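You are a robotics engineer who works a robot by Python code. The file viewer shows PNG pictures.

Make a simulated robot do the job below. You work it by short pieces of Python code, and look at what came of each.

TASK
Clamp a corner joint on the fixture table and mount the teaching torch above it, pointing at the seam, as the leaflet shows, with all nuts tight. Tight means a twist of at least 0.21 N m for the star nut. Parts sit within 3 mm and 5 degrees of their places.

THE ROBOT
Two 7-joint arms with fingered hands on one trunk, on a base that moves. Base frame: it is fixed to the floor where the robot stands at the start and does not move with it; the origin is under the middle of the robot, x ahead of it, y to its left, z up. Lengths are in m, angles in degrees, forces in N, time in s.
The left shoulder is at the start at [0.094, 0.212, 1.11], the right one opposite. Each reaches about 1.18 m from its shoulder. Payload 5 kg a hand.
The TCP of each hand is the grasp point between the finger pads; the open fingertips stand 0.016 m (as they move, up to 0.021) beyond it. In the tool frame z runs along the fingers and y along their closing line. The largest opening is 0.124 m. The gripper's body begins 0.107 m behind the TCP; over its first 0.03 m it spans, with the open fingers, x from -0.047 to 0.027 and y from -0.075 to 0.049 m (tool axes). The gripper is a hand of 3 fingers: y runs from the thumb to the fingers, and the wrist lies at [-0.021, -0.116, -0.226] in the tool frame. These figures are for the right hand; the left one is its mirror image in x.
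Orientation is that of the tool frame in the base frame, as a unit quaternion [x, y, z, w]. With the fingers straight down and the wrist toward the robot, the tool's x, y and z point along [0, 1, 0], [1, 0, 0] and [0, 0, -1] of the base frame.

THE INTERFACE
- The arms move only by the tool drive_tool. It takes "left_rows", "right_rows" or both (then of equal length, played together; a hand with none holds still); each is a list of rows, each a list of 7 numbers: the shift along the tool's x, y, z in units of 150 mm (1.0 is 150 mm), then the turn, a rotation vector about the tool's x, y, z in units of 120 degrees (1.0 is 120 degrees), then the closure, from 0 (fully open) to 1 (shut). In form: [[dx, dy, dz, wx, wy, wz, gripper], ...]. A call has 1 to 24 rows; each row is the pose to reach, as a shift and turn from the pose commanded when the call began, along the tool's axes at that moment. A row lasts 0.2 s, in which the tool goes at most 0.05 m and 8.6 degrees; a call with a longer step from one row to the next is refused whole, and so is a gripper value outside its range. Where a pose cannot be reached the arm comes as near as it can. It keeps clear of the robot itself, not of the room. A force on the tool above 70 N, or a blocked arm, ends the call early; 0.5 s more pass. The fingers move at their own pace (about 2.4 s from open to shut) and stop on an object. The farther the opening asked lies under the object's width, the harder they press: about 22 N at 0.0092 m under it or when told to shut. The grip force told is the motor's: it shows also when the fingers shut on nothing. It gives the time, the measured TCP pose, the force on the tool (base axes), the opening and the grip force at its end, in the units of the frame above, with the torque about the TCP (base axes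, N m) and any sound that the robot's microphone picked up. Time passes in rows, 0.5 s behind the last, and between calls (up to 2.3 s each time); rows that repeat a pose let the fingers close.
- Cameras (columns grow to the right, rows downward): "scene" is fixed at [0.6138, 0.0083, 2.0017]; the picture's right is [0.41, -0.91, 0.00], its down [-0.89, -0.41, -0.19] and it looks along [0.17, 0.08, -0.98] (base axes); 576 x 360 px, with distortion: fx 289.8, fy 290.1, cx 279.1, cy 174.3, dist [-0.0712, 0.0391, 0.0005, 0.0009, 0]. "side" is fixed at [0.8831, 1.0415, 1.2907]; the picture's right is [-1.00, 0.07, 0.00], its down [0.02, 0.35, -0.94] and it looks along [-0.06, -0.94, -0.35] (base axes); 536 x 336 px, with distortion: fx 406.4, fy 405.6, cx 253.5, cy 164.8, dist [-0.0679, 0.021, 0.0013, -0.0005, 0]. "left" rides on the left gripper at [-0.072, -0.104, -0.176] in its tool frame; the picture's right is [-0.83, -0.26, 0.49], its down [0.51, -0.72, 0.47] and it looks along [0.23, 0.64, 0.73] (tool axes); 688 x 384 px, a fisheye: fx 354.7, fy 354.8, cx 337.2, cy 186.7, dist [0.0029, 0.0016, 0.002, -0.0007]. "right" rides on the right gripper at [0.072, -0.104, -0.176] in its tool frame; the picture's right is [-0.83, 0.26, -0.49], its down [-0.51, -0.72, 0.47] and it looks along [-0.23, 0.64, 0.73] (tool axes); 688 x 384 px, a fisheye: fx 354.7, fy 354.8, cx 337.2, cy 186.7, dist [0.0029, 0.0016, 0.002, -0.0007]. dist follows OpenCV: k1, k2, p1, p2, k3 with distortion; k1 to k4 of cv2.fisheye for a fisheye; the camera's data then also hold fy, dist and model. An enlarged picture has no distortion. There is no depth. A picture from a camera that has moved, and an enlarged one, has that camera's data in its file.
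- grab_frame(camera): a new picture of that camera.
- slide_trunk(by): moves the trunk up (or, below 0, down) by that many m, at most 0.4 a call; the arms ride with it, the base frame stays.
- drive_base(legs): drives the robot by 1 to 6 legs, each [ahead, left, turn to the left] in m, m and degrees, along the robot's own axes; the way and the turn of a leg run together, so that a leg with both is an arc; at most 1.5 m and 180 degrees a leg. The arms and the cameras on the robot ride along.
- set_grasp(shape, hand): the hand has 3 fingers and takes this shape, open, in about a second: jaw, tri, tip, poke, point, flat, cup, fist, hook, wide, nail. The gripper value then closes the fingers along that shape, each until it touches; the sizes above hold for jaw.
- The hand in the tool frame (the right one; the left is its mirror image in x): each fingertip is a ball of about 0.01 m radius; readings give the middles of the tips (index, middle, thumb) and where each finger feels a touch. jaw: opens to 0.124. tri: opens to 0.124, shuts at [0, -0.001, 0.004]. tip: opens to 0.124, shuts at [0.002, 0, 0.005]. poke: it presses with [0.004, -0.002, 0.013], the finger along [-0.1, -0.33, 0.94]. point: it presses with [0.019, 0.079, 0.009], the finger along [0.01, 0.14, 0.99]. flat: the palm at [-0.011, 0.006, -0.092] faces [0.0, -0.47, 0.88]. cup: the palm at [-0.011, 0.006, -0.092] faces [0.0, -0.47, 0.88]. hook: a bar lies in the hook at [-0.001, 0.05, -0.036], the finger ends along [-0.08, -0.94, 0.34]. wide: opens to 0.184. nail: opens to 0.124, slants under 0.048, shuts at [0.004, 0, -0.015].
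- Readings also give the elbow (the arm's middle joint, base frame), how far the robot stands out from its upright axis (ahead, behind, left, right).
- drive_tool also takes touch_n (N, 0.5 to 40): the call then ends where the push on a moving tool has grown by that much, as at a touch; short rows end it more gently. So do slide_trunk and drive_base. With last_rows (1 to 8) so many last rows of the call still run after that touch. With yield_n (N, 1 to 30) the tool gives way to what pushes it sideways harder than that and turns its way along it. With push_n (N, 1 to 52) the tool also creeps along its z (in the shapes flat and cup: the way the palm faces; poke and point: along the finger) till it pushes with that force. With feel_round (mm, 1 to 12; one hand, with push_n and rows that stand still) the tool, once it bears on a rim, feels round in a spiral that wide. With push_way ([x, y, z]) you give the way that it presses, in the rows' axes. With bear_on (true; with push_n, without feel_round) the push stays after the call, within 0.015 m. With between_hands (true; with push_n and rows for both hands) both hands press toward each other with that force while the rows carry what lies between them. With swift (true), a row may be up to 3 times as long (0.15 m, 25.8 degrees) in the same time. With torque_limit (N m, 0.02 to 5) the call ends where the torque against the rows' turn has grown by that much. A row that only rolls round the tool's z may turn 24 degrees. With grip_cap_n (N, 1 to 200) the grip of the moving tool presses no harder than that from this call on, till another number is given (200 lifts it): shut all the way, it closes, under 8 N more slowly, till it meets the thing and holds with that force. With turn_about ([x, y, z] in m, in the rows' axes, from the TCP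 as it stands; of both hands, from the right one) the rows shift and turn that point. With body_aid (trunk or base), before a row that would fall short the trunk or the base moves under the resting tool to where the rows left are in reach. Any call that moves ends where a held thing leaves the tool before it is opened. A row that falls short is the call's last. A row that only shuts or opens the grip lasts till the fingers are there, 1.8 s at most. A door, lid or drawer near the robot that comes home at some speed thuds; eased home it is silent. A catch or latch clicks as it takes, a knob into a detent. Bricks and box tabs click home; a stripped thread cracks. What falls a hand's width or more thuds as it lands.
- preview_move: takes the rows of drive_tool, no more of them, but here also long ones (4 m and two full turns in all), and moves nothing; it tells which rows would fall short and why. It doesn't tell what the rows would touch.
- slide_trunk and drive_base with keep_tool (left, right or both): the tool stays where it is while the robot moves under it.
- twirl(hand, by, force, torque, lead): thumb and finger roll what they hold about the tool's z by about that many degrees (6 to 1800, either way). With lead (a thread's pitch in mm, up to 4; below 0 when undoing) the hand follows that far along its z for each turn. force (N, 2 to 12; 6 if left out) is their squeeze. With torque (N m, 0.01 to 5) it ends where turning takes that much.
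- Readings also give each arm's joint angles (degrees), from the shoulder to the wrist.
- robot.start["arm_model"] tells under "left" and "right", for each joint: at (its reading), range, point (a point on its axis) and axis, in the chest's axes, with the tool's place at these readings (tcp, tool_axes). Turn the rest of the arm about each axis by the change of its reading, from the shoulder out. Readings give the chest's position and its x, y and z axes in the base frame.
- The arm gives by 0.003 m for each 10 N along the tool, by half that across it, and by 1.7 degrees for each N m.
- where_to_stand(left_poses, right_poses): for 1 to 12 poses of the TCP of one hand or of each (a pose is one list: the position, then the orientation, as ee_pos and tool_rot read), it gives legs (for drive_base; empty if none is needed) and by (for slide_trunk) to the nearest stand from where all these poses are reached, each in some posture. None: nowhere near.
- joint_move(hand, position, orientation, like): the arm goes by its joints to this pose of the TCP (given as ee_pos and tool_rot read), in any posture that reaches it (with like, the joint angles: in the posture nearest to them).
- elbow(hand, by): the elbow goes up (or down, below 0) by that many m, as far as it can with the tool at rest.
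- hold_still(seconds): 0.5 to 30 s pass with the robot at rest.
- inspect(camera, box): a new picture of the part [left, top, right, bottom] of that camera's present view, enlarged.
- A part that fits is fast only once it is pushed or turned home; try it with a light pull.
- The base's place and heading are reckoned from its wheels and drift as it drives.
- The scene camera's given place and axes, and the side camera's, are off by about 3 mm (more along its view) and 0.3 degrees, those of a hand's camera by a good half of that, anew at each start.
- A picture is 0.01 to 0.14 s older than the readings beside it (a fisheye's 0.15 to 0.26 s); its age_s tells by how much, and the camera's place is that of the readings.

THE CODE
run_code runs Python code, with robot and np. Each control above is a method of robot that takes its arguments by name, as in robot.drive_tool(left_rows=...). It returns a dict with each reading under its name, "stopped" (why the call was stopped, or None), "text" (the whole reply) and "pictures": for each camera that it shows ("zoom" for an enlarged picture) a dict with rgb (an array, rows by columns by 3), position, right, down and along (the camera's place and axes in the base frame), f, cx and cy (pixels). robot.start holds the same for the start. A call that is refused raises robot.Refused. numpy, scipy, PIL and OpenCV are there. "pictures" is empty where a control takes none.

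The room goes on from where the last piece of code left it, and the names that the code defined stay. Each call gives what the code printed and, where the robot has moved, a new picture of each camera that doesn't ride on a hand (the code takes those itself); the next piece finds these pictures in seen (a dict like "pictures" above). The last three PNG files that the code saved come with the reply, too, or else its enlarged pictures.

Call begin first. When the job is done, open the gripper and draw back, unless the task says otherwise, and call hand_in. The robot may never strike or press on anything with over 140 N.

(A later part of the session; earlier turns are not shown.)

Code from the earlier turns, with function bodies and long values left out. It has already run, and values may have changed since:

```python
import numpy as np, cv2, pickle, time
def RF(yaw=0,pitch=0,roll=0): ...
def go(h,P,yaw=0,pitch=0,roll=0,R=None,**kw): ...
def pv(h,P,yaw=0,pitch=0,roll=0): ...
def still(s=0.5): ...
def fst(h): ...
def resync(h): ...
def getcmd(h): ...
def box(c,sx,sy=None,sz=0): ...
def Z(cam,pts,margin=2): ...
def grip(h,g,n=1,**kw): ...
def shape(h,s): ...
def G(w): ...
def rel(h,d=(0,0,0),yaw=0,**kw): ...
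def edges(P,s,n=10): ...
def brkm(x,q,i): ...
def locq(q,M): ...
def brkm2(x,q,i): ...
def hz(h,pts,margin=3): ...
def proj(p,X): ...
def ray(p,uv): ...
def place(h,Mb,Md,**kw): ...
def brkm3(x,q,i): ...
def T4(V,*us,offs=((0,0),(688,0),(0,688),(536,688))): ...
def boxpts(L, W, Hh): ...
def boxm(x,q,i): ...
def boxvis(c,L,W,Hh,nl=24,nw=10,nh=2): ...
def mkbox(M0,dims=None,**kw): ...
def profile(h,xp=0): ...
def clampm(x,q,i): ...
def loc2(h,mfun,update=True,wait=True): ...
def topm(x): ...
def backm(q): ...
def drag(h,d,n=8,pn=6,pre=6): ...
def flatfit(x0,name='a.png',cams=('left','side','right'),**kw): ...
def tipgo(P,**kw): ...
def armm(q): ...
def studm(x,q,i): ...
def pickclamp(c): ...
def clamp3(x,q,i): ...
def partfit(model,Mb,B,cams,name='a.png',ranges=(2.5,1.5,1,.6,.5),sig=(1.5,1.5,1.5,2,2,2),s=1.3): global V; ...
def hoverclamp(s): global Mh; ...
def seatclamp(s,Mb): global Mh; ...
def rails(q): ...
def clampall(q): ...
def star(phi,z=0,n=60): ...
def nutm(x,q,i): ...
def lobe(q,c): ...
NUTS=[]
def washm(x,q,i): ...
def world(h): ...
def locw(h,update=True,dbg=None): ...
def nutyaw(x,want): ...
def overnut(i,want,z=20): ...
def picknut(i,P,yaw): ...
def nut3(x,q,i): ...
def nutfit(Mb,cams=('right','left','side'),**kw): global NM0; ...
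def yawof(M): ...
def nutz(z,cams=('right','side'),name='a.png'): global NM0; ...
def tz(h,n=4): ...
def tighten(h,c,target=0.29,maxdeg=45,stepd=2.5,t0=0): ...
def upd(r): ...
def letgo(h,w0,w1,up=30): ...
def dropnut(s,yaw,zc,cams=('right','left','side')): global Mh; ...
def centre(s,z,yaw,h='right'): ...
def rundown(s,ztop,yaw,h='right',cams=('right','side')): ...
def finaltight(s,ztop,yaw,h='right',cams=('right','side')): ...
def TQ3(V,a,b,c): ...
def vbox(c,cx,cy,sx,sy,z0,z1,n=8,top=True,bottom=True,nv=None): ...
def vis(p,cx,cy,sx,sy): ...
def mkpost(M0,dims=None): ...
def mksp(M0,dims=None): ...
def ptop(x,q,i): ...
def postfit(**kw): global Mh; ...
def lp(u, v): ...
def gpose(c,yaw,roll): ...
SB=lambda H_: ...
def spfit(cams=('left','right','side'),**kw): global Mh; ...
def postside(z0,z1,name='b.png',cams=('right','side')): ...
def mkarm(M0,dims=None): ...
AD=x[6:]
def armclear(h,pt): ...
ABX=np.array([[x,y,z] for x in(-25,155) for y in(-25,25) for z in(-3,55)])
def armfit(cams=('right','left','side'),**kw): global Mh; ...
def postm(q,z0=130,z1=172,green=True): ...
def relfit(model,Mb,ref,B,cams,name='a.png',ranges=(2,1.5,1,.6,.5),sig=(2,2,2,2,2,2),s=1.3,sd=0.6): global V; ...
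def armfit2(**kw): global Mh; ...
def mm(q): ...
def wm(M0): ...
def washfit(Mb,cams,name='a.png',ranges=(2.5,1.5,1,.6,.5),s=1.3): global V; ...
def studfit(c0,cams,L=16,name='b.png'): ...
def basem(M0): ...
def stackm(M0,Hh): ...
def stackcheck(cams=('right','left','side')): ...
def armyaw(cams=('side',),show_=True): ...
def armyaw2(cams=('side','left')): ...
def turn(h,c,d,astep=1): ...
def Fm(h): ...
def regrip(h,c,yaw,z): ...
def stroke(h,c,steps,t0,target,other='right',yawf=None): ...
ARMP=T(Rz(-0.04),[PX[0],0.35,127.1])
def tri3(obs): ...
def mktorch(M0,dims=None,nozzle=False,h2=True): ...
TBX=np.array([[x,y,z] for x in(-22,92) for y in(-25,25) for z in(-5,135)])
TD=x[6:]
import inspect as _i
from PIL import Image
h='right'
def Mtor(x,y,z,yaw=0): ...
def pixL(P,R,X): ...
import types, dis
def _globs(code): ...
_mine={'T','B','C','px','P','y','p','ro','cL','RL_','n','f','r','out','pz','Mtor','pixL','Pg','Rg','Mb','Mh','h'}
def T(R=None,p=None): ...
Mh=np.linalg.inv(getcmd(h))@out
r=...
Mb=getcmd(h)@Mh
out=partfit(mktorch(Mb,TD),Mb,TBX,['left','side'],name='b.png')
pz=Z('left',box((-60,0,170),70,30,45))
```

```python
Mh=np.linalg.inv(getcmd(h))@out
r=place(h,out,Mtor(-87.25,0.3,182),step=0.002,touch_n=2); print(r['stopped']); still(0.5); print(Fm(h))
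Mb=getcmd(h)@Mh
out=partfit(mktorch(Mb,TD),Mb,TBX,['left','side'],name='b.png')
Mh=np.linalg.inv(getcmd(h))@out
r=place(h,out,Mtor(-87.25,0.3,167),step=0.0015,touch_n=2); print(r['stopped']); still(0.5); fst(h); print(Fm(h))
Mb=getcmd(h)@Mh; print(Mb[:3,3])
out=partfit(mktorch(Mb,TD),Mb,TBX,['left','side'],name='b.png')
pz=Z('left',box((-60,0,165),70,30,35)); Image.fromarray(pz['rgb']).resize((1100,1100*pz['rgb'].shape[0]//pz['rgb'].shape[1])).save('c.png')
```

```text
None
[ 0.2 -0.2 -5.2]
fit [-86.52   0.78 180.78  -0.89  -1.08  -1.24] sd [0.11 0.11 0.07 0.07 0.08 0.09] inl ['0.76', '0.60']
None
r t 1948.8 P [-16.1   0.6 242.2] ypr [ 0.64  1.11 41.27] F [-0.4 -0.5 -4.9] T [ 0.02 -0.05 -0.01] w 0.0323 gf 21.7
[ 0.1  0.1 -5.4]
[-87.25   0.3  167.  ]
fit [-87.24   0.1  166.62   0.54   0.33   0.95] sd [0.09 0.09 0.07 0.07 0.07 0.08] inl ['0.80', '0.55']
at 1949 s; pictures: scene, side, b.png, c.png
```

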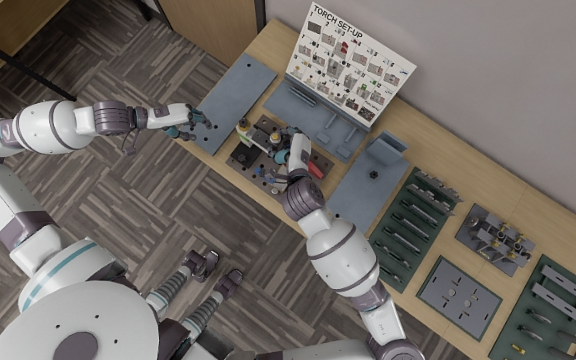

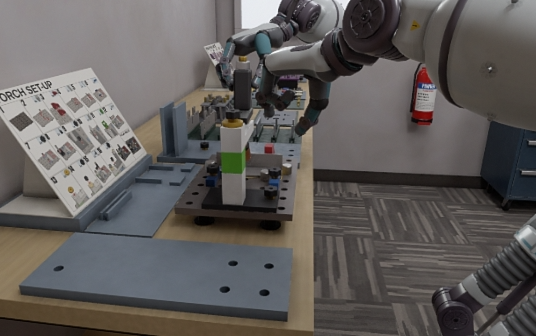

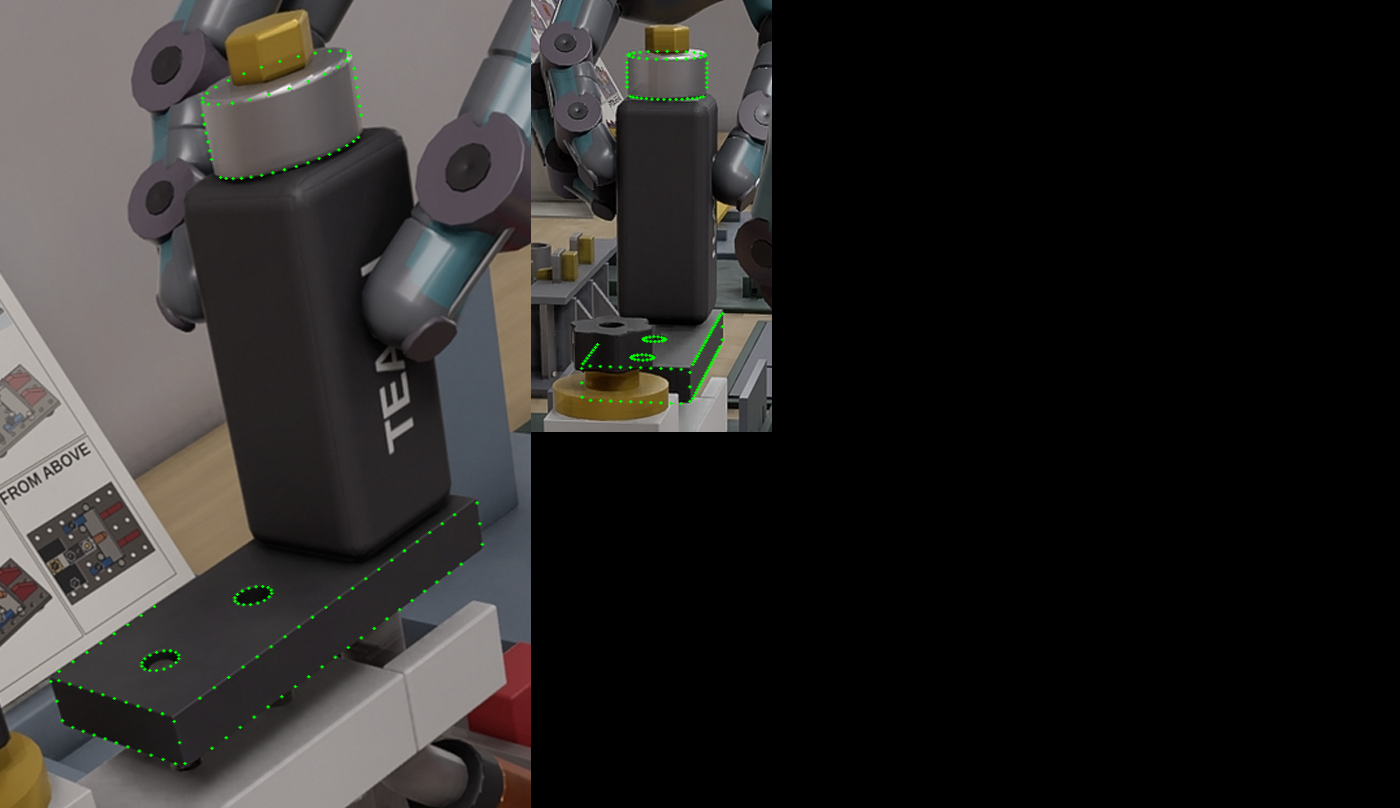

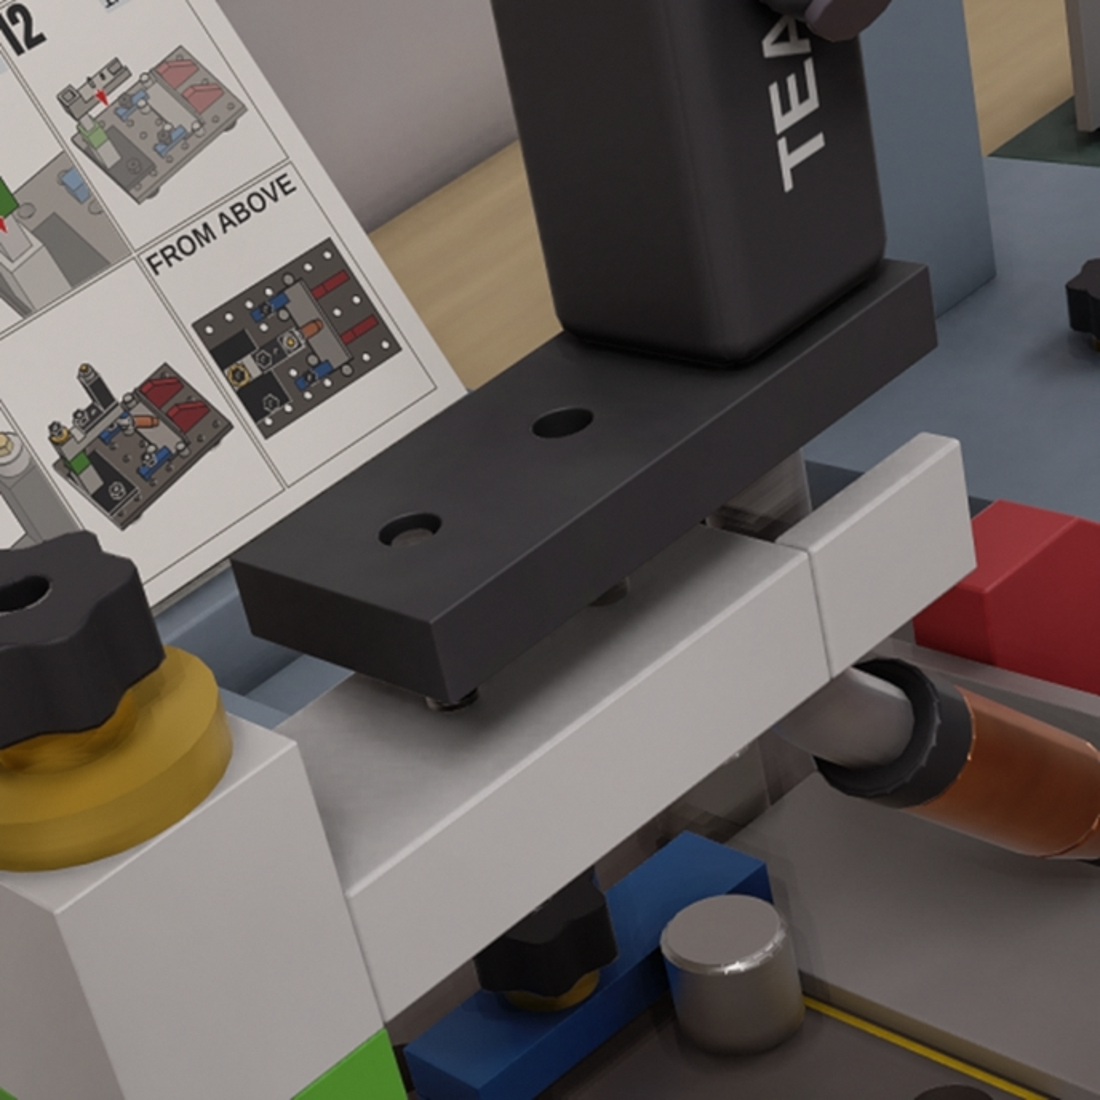

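```python
still(0.5)
out=partfit(mktorch(out,TD),out,TBX,['left','side'],name='b.png')
Mh=np.linalg.inv(getcmd(h))@out
r=place(h,out,Mtor(-87.25,0.3,165),step=0.001,astep=0.5,touch_n=2); print(r['stopped']); still(0.5); print(Fm(h))
Mb=getcmd(h)@Mh
out=partfit(mktorch(Mb,TD),Mb,TBX,['left','side'],name='b.png')
r=rel(h,(0,0,-11),step=0.001,touch_n=2); print(r['stopped']); still(0.5); fst(h); print(Fm(h))
Mb=getcmd(h)@Mh; print(Mb[:3,3])
out=partfit(mktorch(Mb,TD),Mb,TBX,['left','side'],name='b.png')
pz=Z('left',box((-30,0,120),100,30,70)); Image.fromarray(pz['rgb']).resize((1100,1100*pz['rgb'].shape[0]//pz['rgb'].shape[1])).save('c.png')
```

```text
fit [-87.32   0.13 166.88   0.61   0.32   0.97] sd [0.09 0.08 0.06 0.06 0.07 0.08] inl ['0.80', '0.55']
None
[ 0.2  0.1 -5.3]
fit [-87.42  -0.36 164.93   0.12   0.01   0.44] sd [0.09 0.09 0.07 0.07 0.07 0.09] inl ['0.72', '0.56']
STOP stopped in row 5 (right hand): the force on the tool changed by as much as was asked; the commanded pose now lies on the row's line, as far along as the tool got
stopped in row 5 (right hand): the force on the tool changed by as much as was asked; the commanded pose now lies on the row's line, as far along as the tool got
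r t 1953.0 P [-15.9  -0.1 237.1] ypr [ 0.22  0.64 40.9 ] F [ 0.   0.5 -4.6] T [ 0.03 -0.   -0.02] w 0.0323 gf 21.8
[-0.1 -0.2 -5.1]
[-88.1091   0.9247 161.8347]
fit [-86.97  -0.55 161.45   0.07  -0.05   0.35] sd [0.1  0.1  0.07 0.06 0.07 0.08] inl ['0.80', '0.61']
at 1953 s; pictures: scene, side, b.png, c.png
```

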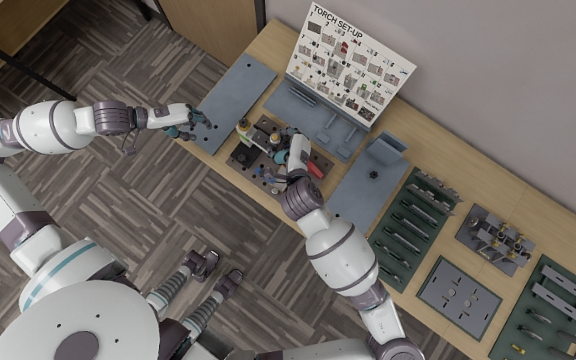

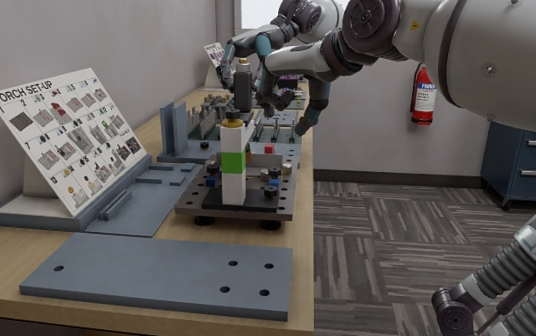

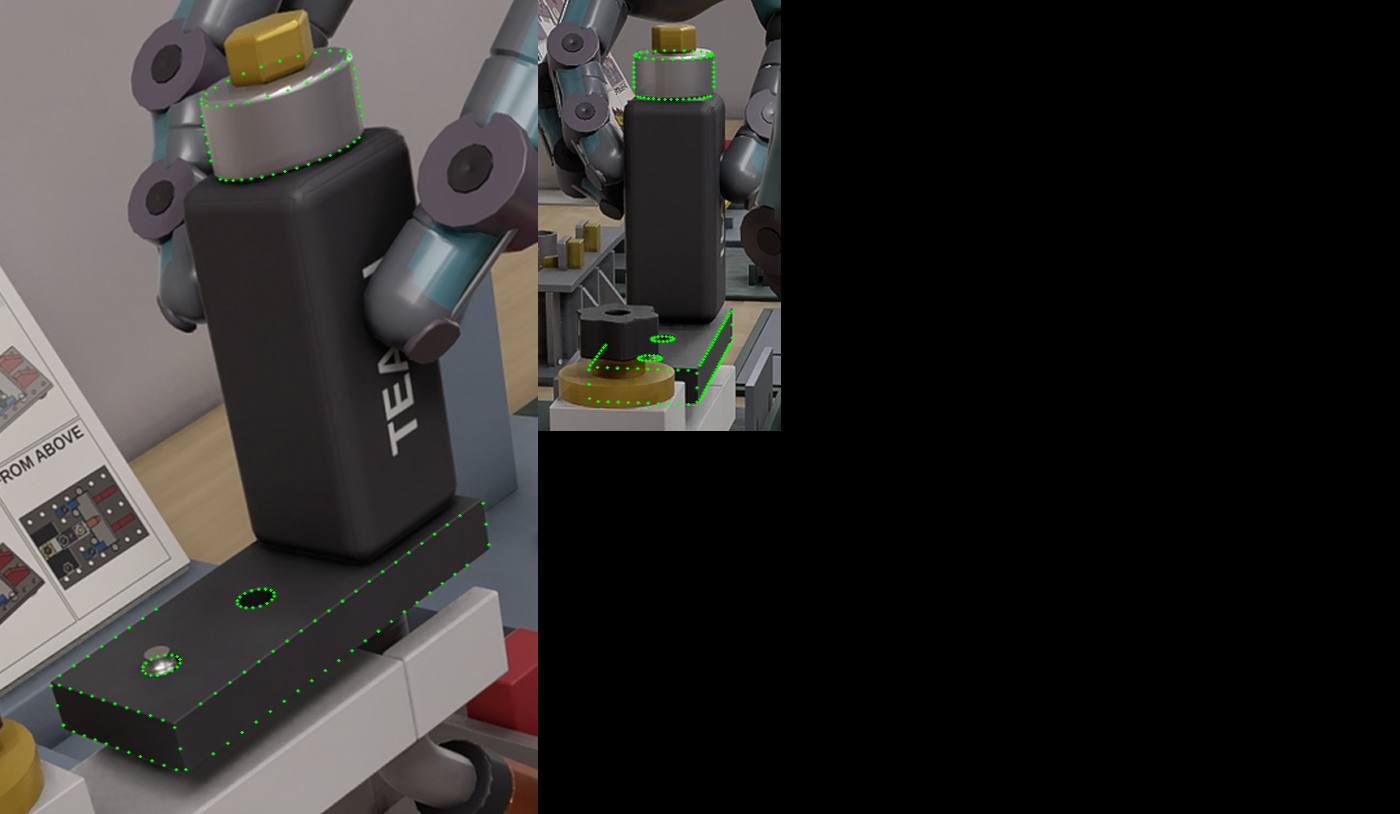

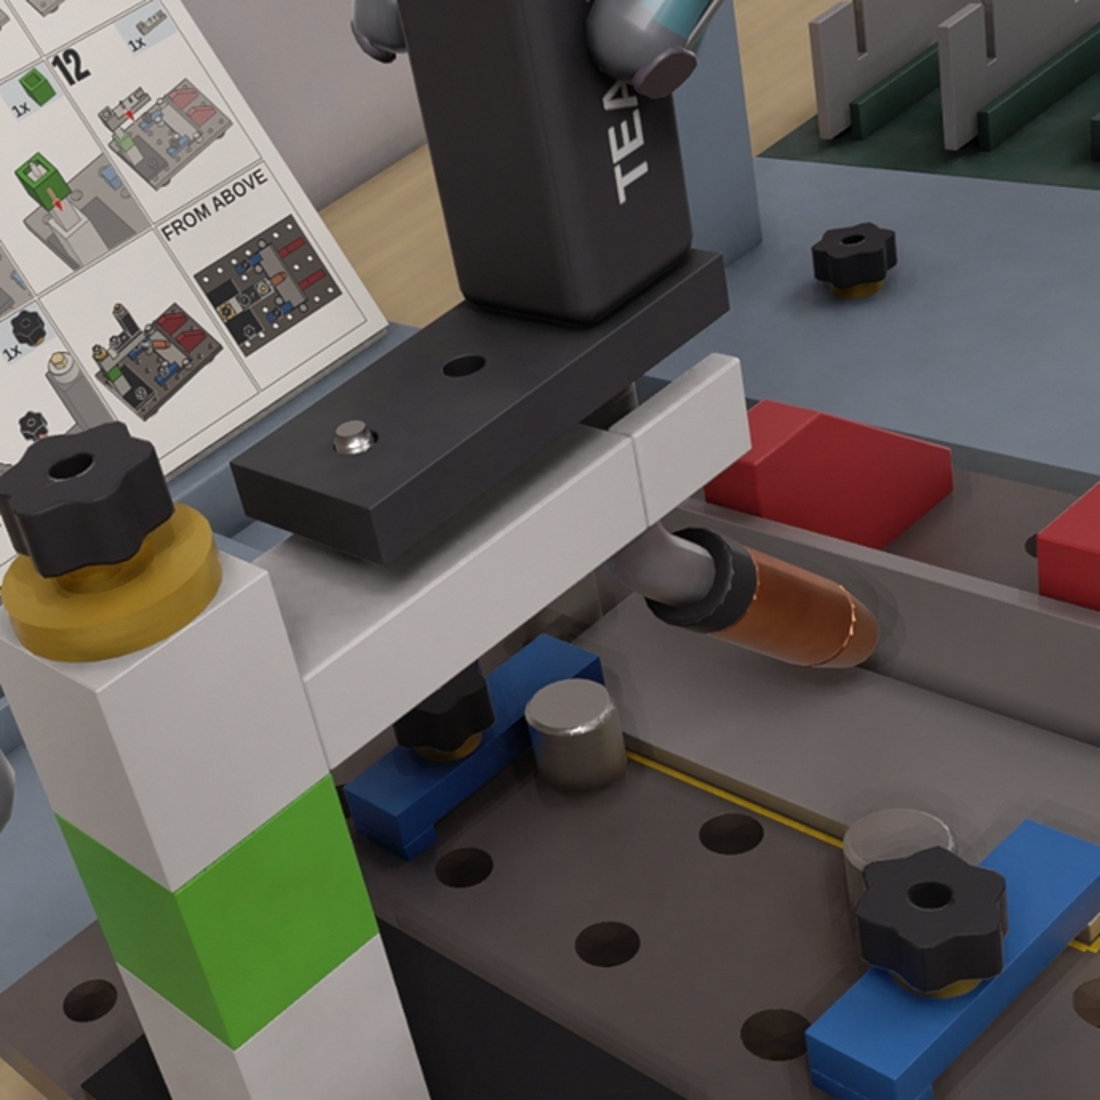

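```python
r=rel(h,(-0.2,0.7,0),step=0.001); still(0.5); print(Fm(h))
r=rel(h,(0,0,-8),step=0.001,touch_n=3); print(r['stopped']); still(0.5); fst(h); print(Fm(h))
Mb=getcmd(h)@Mh; print(Mb[:3,3])
out=partfit(mktorch(Mb,TD),Mb,TBX,['left','side'],name='b.png')
```

```text
[-0.1 -0.6 -5.1]
None
r t 1956.5 P [-16.5   1.6 229.4] ypr [ 0.27  0.75 40.8 ] F [ 0.1  0.3 -5.4] T [-0.01 -0.02  0.01] w 0.0323 gf 21.7
[-0.1  0.1 -5. ]
[-88.3091   1.6247 153.8347]
fit [-86.85   0.28 153.5    0.13  -0.11   0.42] sd [0.09 0.09 0.07 0.07 0.08 0.08] inl ['0.71', '0.61']
at 1957 s; pictures: scene, side, b.png
```

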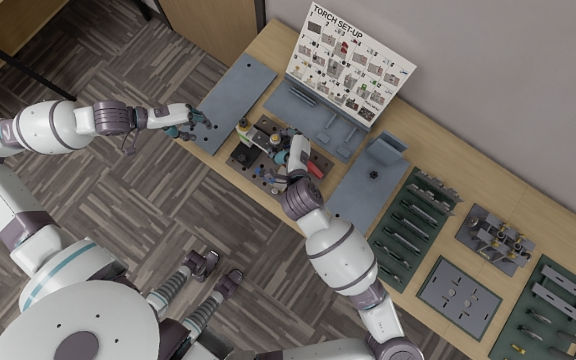

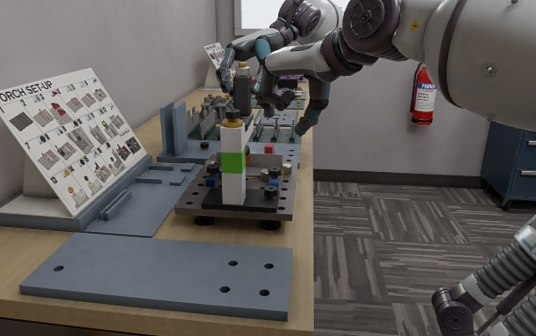

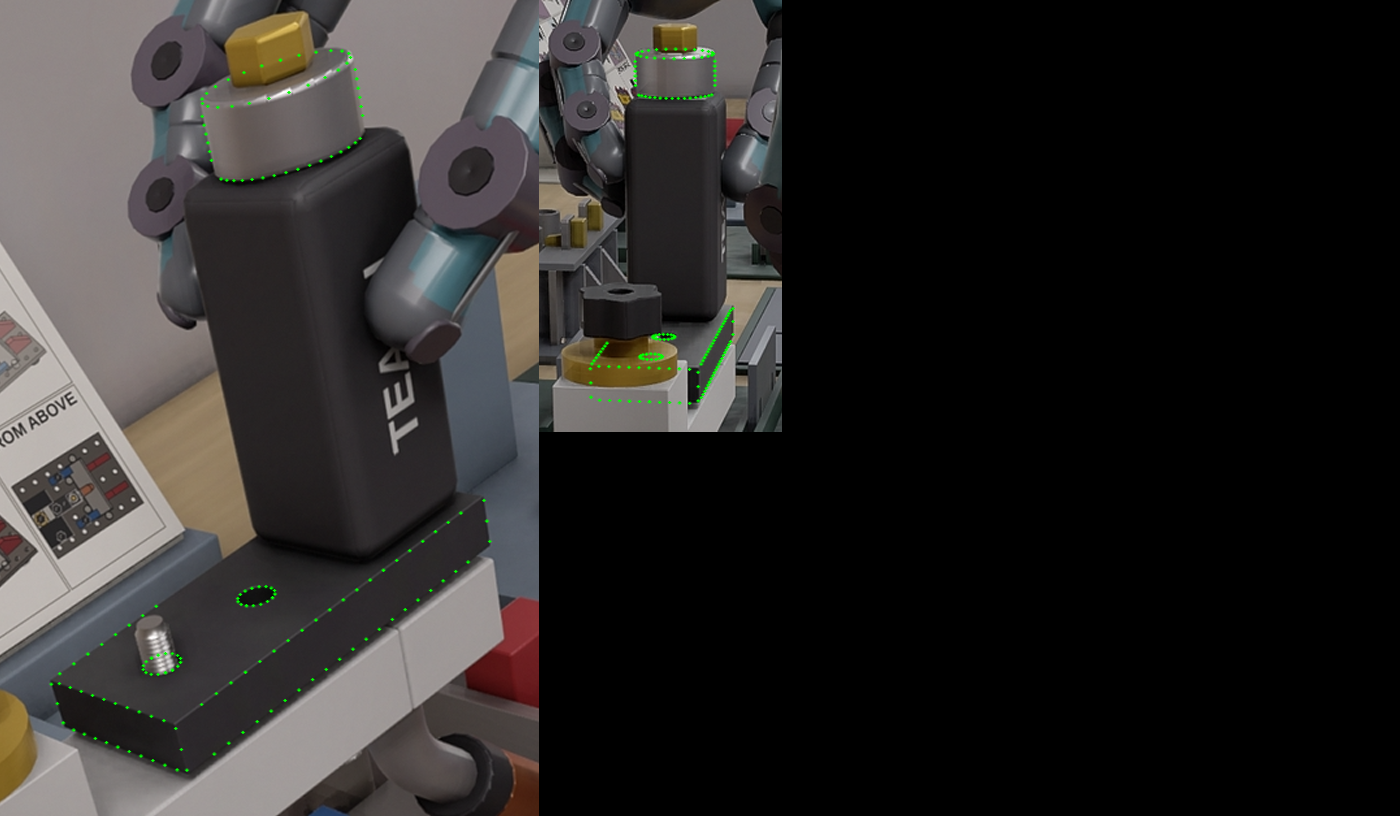

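```python
r=rel(h,(0,0,-7),step=0.0007,touch_n=5); print(r['stopped']); still(0.7); fst(h); print(Fm(h))
Mb=getcmd(h)@Mh; print(Mb[:3,3])
out=partfit(mktorch(Mtor(-86.9,0.3,150),TD),Mtor(-86.9,0.3,150),TBX,['left','side'],name='b.png')
pz=Z('left',box((-30,0,120),100,30,70)); Image.fromarray(pz['rgb']).resize((1100,1100*pz['rgb'].shape[0]//pz['rgb'].shape[1])).save('c.png')
```

```text
STOP stopped in row 9 (right hand): the force on the tool changed by as much as was asked; the commanded pose now lies on the row's line, as far along as the tool got
stopped in row 9 (right hand): the force on the tool changed by as much as was asked; the commanded pose now lies on the row's line, as far along as the tool got
r t 1959.6 P [-15.4   0.6 225. ] ypr [ 0.27  0.75 40.8 ] F [ 0.1  1.1 -3. ] T [ 0.05 -0.03 -0.03] w 0.032 gf 21.9
[-0.4  0.8 -2.3]
[-87.7949   1.9052 149.4347]
fit [-86.95  -0.21 150.48   0.35  -0.09   0.64] sd [0.1  0.11 0.08 0.06 0.08 0.09] inl ['0.81', '0.52']
at 1960 s; pictures: scene, side, b.png, c.png
```

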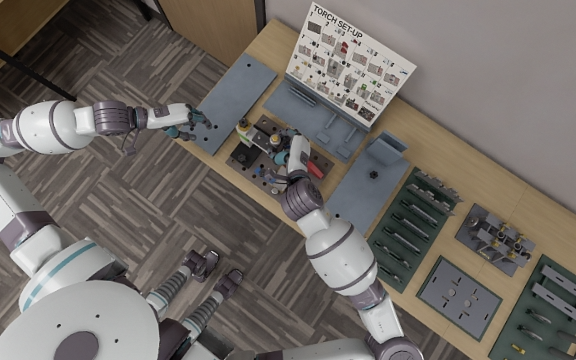

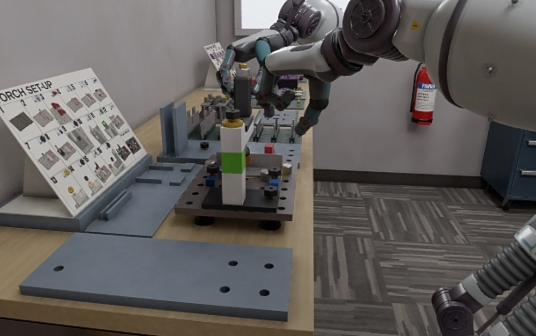

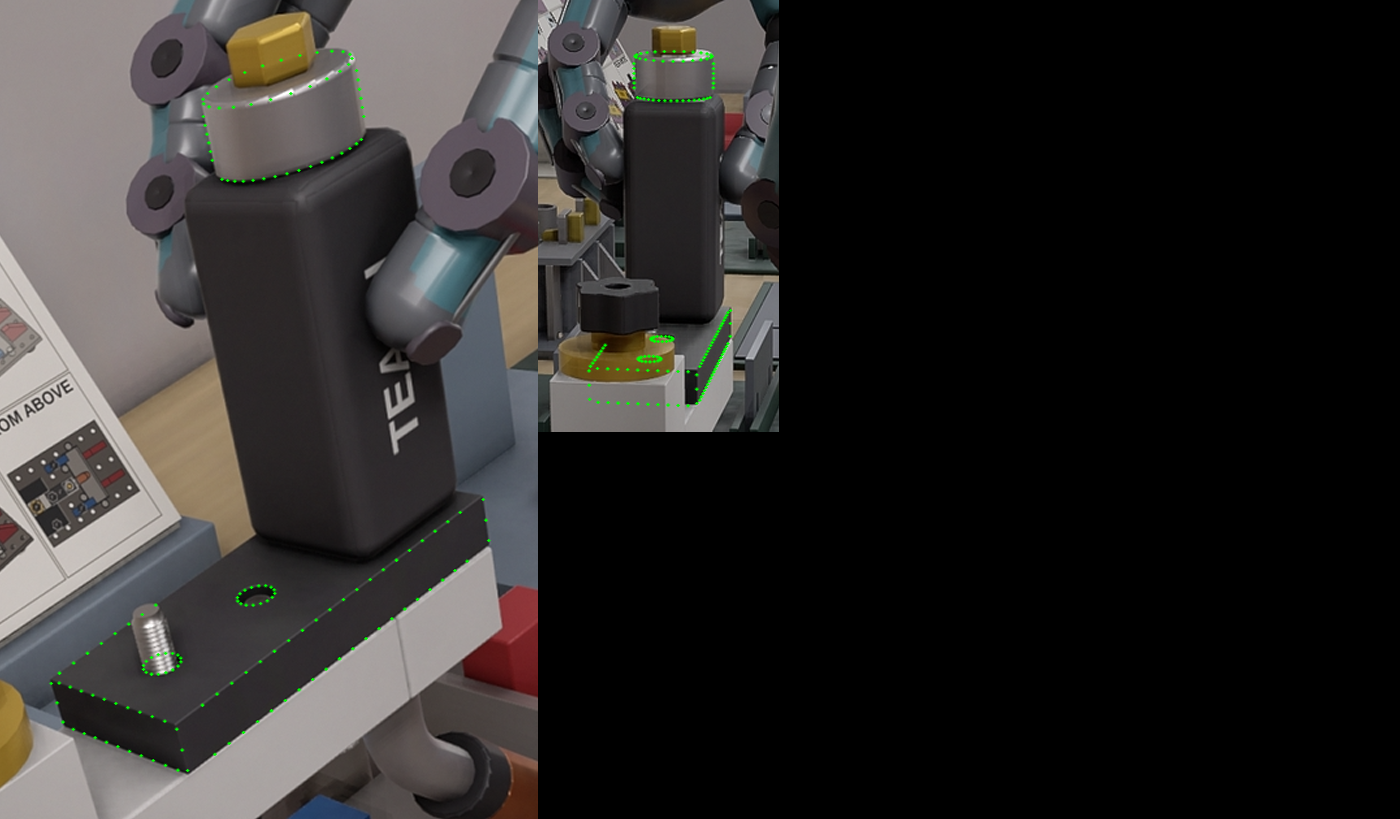

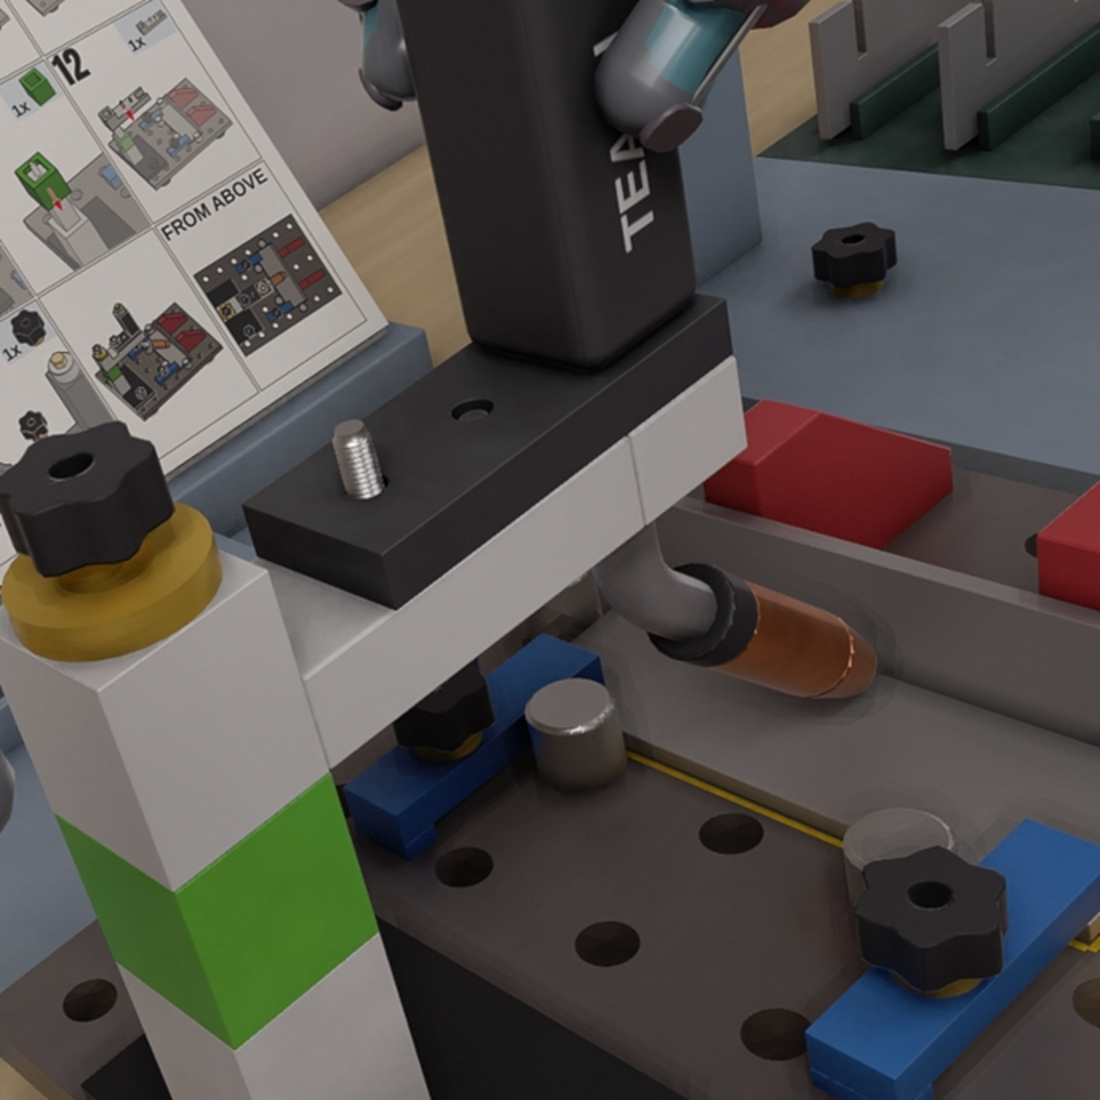

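```python
r=rel(h,(0,0,-0.8),step=0.0004); still(0.7); print(Fm(h))
r=grip(h,G(33),2); fst(h)
r=grip(h,G(40),2); fst(h)
r=grip(h,G(54),2); still(0.7); fst(h); print(Fm(h))
out=partfit(mktorch(Mtor(-86.9,0.3,150),TD),Mtor(-86.9,0.3,150),TBX,['left','side'],name='b.png')
TORM=out.copy()
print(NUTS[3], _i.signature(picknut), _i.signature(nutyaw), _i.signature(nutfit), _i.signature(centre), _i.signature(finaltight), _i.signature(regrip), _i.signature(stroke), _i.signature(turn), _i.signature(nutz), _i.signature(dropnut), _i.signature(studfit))
```

```text
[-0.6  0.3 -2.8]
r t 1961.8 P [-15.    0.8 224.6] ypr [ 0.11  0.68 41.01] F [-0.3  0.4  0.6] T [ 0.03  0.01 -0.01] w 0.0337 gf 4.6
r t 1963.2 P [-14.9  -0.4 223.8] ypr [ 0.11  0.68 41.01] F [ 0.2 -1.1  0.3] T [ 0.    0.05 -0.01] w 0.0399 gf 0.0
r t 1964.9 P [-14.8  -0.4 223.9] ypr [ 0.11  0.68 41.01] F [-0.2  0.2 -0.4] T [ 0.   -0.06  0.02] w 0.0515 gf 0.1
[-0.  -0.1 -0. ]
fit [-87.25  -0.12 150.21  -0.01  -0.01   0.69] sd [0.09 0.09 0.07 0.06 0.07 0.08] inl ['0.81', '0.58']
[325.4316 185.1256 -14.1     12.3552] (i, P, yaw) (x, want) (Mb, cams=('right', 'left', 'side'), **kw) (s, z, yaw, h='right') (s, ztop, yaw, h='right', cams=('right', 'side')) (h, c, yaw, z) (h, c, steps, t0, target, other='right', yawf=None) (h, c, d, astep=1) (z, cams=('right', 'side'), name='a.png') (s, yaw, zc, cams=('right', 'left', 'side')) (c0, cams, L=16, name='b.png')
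at 1965 s; pictures: scene, side, b.png
```

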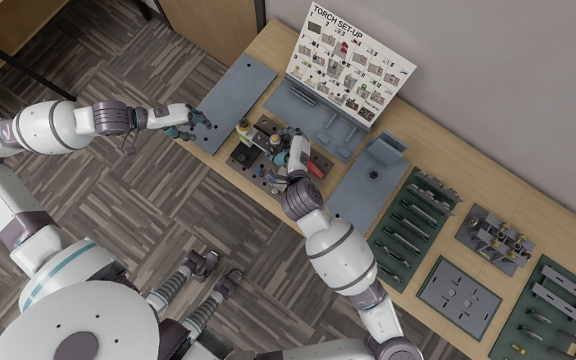

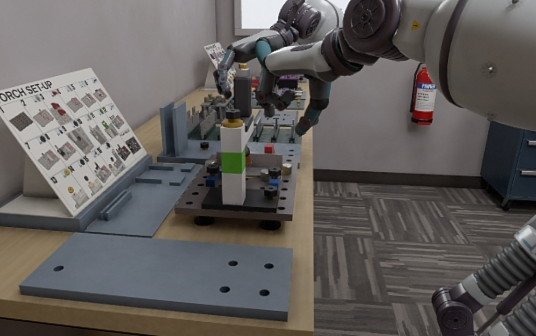

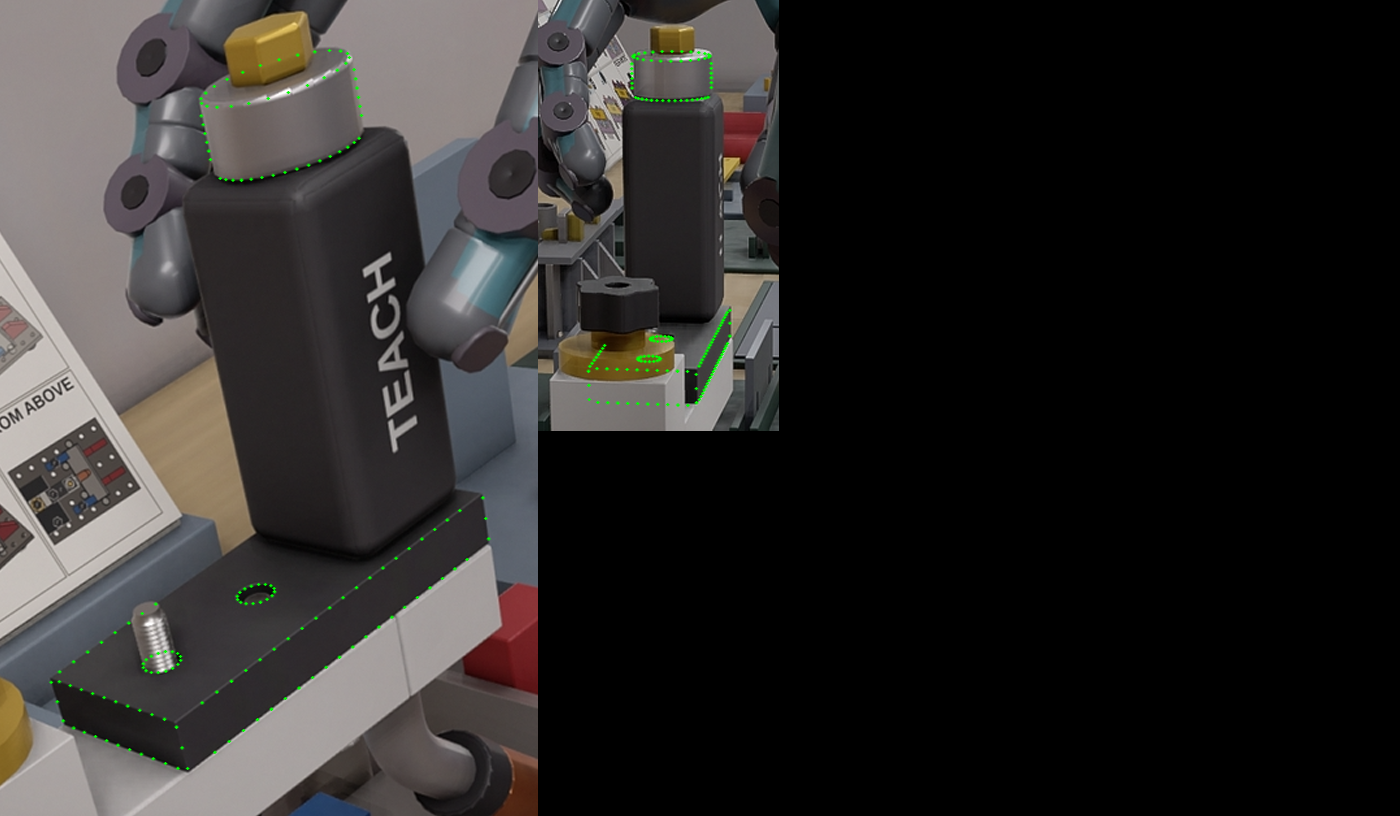

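```python
M_=getcmd(h)
r=go(h,M_[:3,3]+M_[:3,:3]@[0,0,-45],R=M_[:3,:3],step=0.005,touch_n=3); print(r['stopped'])
r=go(h,M_[:3,3]+M_[:3,:3]@[0,0,-120],R=M_[:3,:3],step=0.02); print(r['stopped']); fst(h)
x=NUTS[3]
for want in (12,72):
    yaw=nutyaw(x,want); P=np.r_[x[:2],0]-RF(yaw)@[0.7,0,0]; print(yaw,P, pv(h,P+[0,0,-16],yaw).split('\n')[0])
for yaw in (-20,0,12,42):
    print(yaw,pv(h,np.array([-87.,0,184]),yaw).split('\n')[0], pv(h,np.array([-87.,0,320]),yaw).split('\n')[0])
def _show(fn):
    print(fn.__name__, [ (i.argval) for i in dis.get_instructions(fn) if i.opname in('LOAD_GLOBAL','LOAD_ATTR','LOAD_CONST','KW_NAMES','STORE_FAST','LOAD_FAST','BINARY_OP','LOAD_DEREF') and not hasattr(i.argval,'co_names')])
for fn in (picknut,nutyaw,centre,regrip,stroke,turn): _show(fn)
```

```text
None
None
r t 1968.8 P [ 63.2  -0.  316.4] ypr [ 0.11  0.68 41.01] F [ 1.2 -0.2  0. ] T [-0.    0.02  0.  ] w 0.0516 gf 0.0
12.355234257743703 [326.1154 185.2754   0.    ] every row is in reach
72.3552342577437 [325.6438 185.7927   0.    ] every row is in reach
-20 every row is in reach every row is in reach
0 every row is in reach every row is in reach
12 every row is in reach every row is in reach
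42 every row is in reach every row is in reach
picknut ['right', 'h', 'go', (0, 0, -16.3), 0, 'yaw', 0.004, 3, ('step', 'touch_n'), 'r', 'r', 'stopped', 'grip', 'h', 1, 4, 12, ('grip_cap_n',), 'still', 'fst', 'h', 'print', 'ST', 'get', 'right_touch', 'tips', 'h', 'NUTS', 'i', 'x', 'inv', 'getcmd', 'h', 'T', 'Rz', 'x', 3, 'x', None, 3, 4, 'Mh', 'EXTRA', 'pop', 'nut%d', 'i', 6, 'rel', 'h', (0, 0, 15), 0.004, ('step',), 'rel', 'h', (0, 0, 125), 0.02, ('step',), 'fst', 'h', 'Mh']
nutyaw ['range', -4, 5, 3, 30, 0, 90, 10, 60, 'k', 5, 0, 'c', 'k', 'min', 'c', 'want', ('key',), 'k']
centre ['np', 'array', 's', 0, 's', 1, 'z', 'RF', 'yaw', 'np', 'array', 'h', 'right', 0.8, -0.8, -0.6, 0, 4, 10, 'P', 'go', 'yaw', 0.003, 4, ('step', 'astep'), 'locw', 'h', 'go', 'yaw', 0.002, ('step',)]
regrip ['drive', 'h', (26, 30, 35, 40, 44), 'w', 0, 0, 0, 0, 0, 0, 'G', 'w', 'w', 'still', 'resync', 'h', 'go', 'h', 'getcmd', 'h', None, 3, 3, 'yaw', 6, ('astep',), 'locw', 'h', 'centre', 'tz', 'h', 3, 't0', 'grip', 'h', 1, 4, 200, ('grip_cap_n',), 'still', 't0', 'w']
stroke [0, 'tot', 'steps', 'd', 'turn', 'd', 2, ('astep',), 'd', 13, 'tot', 'tz', 'h', 3, 't0', 10, 't', 'Fm', 'h', 'f', 'print', 'tot', 'round', 't', 3, 'Fm', 'other', 'extra', 'r', 'get', 'sound', '', 'r', 'stopped', 't', 'np', 'hypot', 'f', None, 2, 2.5, 'rel', 0, 0.15, 5, 'f', 1, 0.15, 5, 0, 0.001, ('step',)]
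turn ['getcmd', 'h', 'M', 'T', 'np', 'eye', 3, 'c', 0, 'c', 1, 0, 'T', 'Rz', 'd', (0, 0, 0), 4, 'T', 'np', 'eye', 3, 'c', 0, 'c', 1, 0, 4, 'M', 4, 'Mn', 'go', None, 3, 3, 'Mn', None, 3, None, 3, 'astep', ('R', 'astep')]
at 1969 s; pictures: scene, side
```

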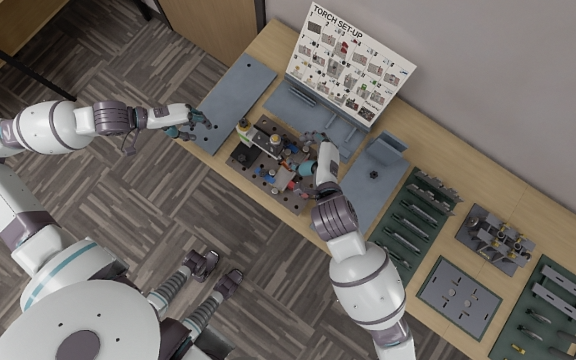

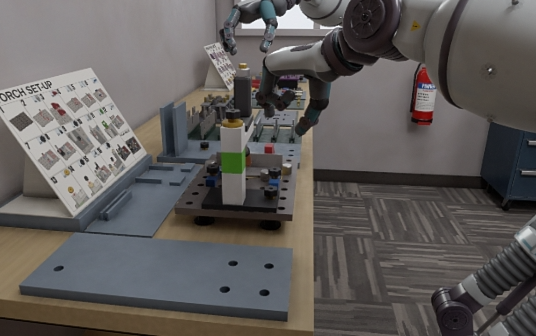

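```python
x=NUTS[3]; yaw=nutyaw(x,72); P=np.r_[x[:2],0]-RF(yaw)@[0.7,0,0]
r=go(h,(200,60,300),30,0,15); print(r['stopped'])
shape(h,'tip')
r=go(h,P+[0,-10,170],yaw,g=G(40)); print(r['stopped'])
r=go(h,P+[0,-6,60],yaw,step=0.012,touch_n=3); print(r['stopped']); still(0.5); fst(h)
locw(h,dbg='a.png')
pz=Z('scene',box((320,210,60),90,90,100)); Image.fromarray(pz['rgb']).save('b.png')
pz=Z('side',box((320,210,80),90,90,110)); Image.fromarray(pz['rgb']).save('c.png')
```

```text
None
None
None
r t 1979.1 P [325.7 179.4  59.6] ypr [72.33  0.22  0.06] F [ 0.4  0.3 -0.1] T [-0.02 -0.01 -0.01] w 0.0401 gf 0.1
loc2 right TCP [326.68 179.54  59.14] ypr [72.19  0.15  0.1 ] true-cmd [ 1.04 -0.25 -0.86]
at 1980 s; pictures: scene, side, a.png, b.png, c.png
```

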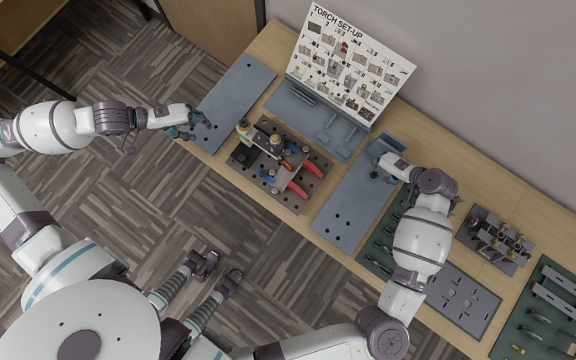

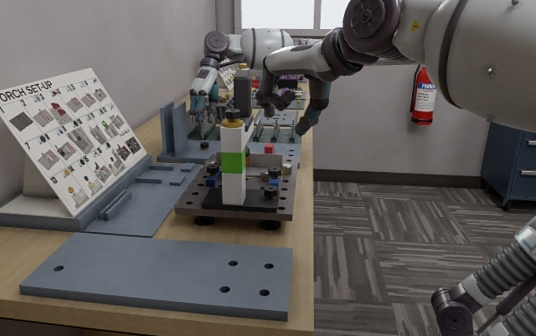

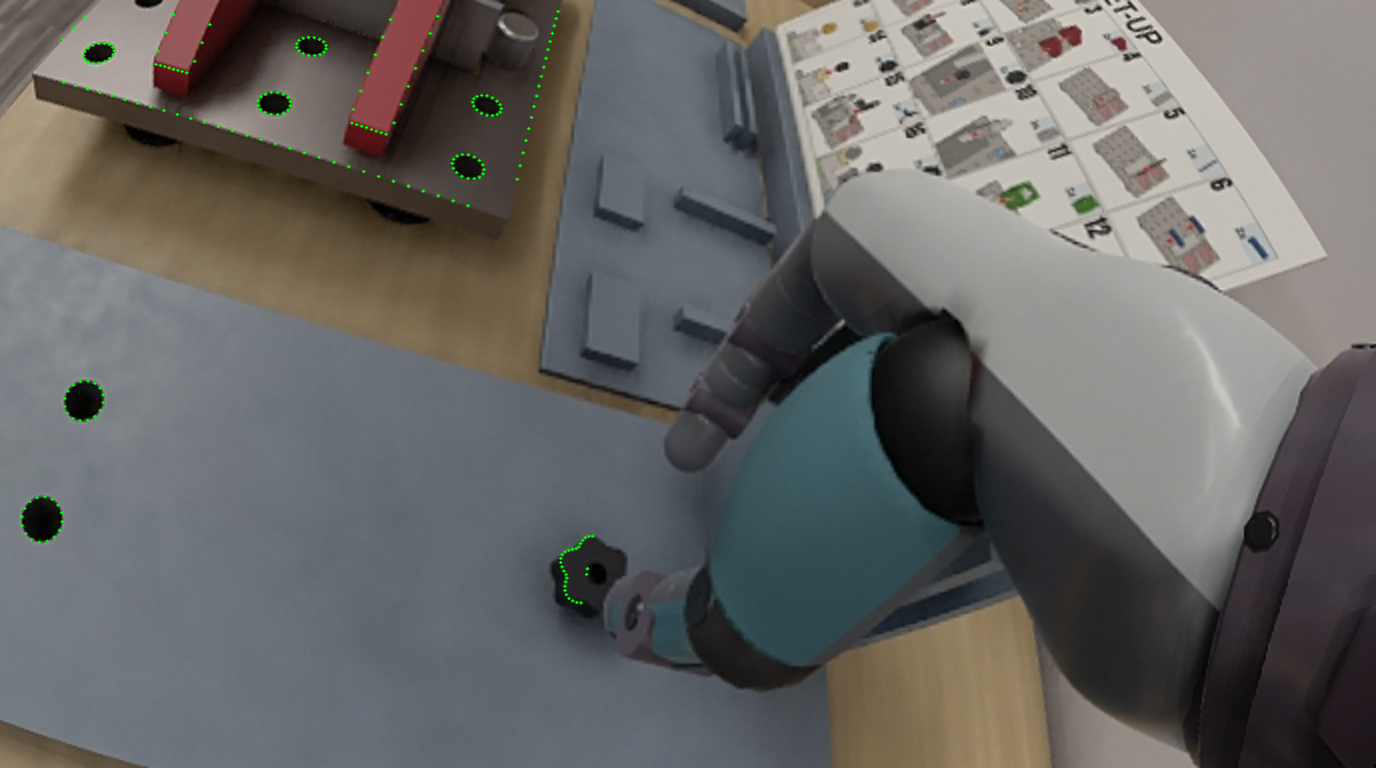

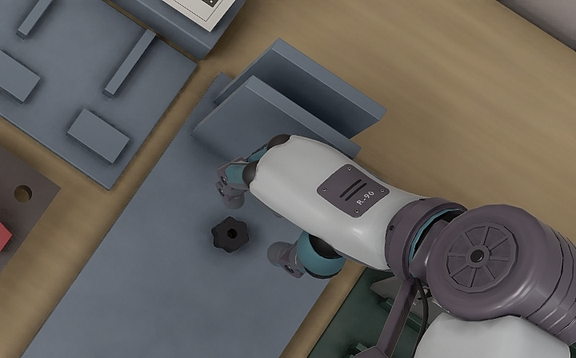

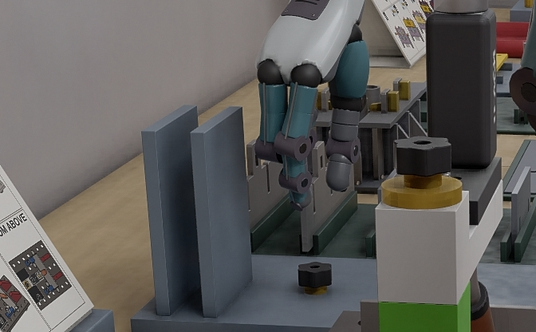

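```python
r=go(h,P+[0,0,20],yaw,step=0.005,touch_n=3); print(r['stopped']); still(0.5); fst(h)
locw(h,dbg='a.png')
r=go(h,P+[0,0,20],yaw,step=0.003)
Mh=picknut(3,P,yaw); print(Mh)
Mb=getcmd(h)@Mh
pz=Z('side',box(Mb[:3,3],60,60,60)); Image.fromarray(pz['rgb']).save('c.png')
r=robot.grab_frame(camera='right'); Image.fromarray(r['pictures']['right']['rgb']).resize((1376,768)).save('b.png')
```

```text
None
r t 1982.1 P [327.  185.   20.4] ypr [72.33  0.22  0.06] F [0.8 0.5 0.1] T [ 0.    0.   -0.02] w 0.0401 gf 0.2
loc2 right TCP [325.76 185.8   20.33] ypr [72.22  0.15  0.08] true-cmd [0.12 0.   0.33]
r t 1988.1 P [326.9 185.4 -15.3] ypr [72.21 -0.11 -0.5 ] F [ 0.6 -0.5  1.2] T [-0.   -0.03  0.03] w 0.0257 gf 12.3
[[0.0033, 0.0154, 0.0045], None, [-0.0006, -0.0155, 0.0029]] [[1.3, 20.7, 4.8], [-11.7, -2.6, -71.4], [0.2, -22.5, 4.0]]
r t 1991.3 P [323.8 184.6 124.1] ypr [72.21 -0.14 -0.39] F [ 0.6  0.2 -0.3] T [-0.01 -0.02 -0.01] w 0.0256 gf 11.5
[[-0.5   -0.866  0.     0.7  ]
 [-0.866  0.5    0.     0.   ]
 [ 0.     0.    -1.    -2.2  ]
 [ 0.     0.     0.     1.   ]]
at 1991 s; pictures: scene, side, a.png, c.png, b.png
```

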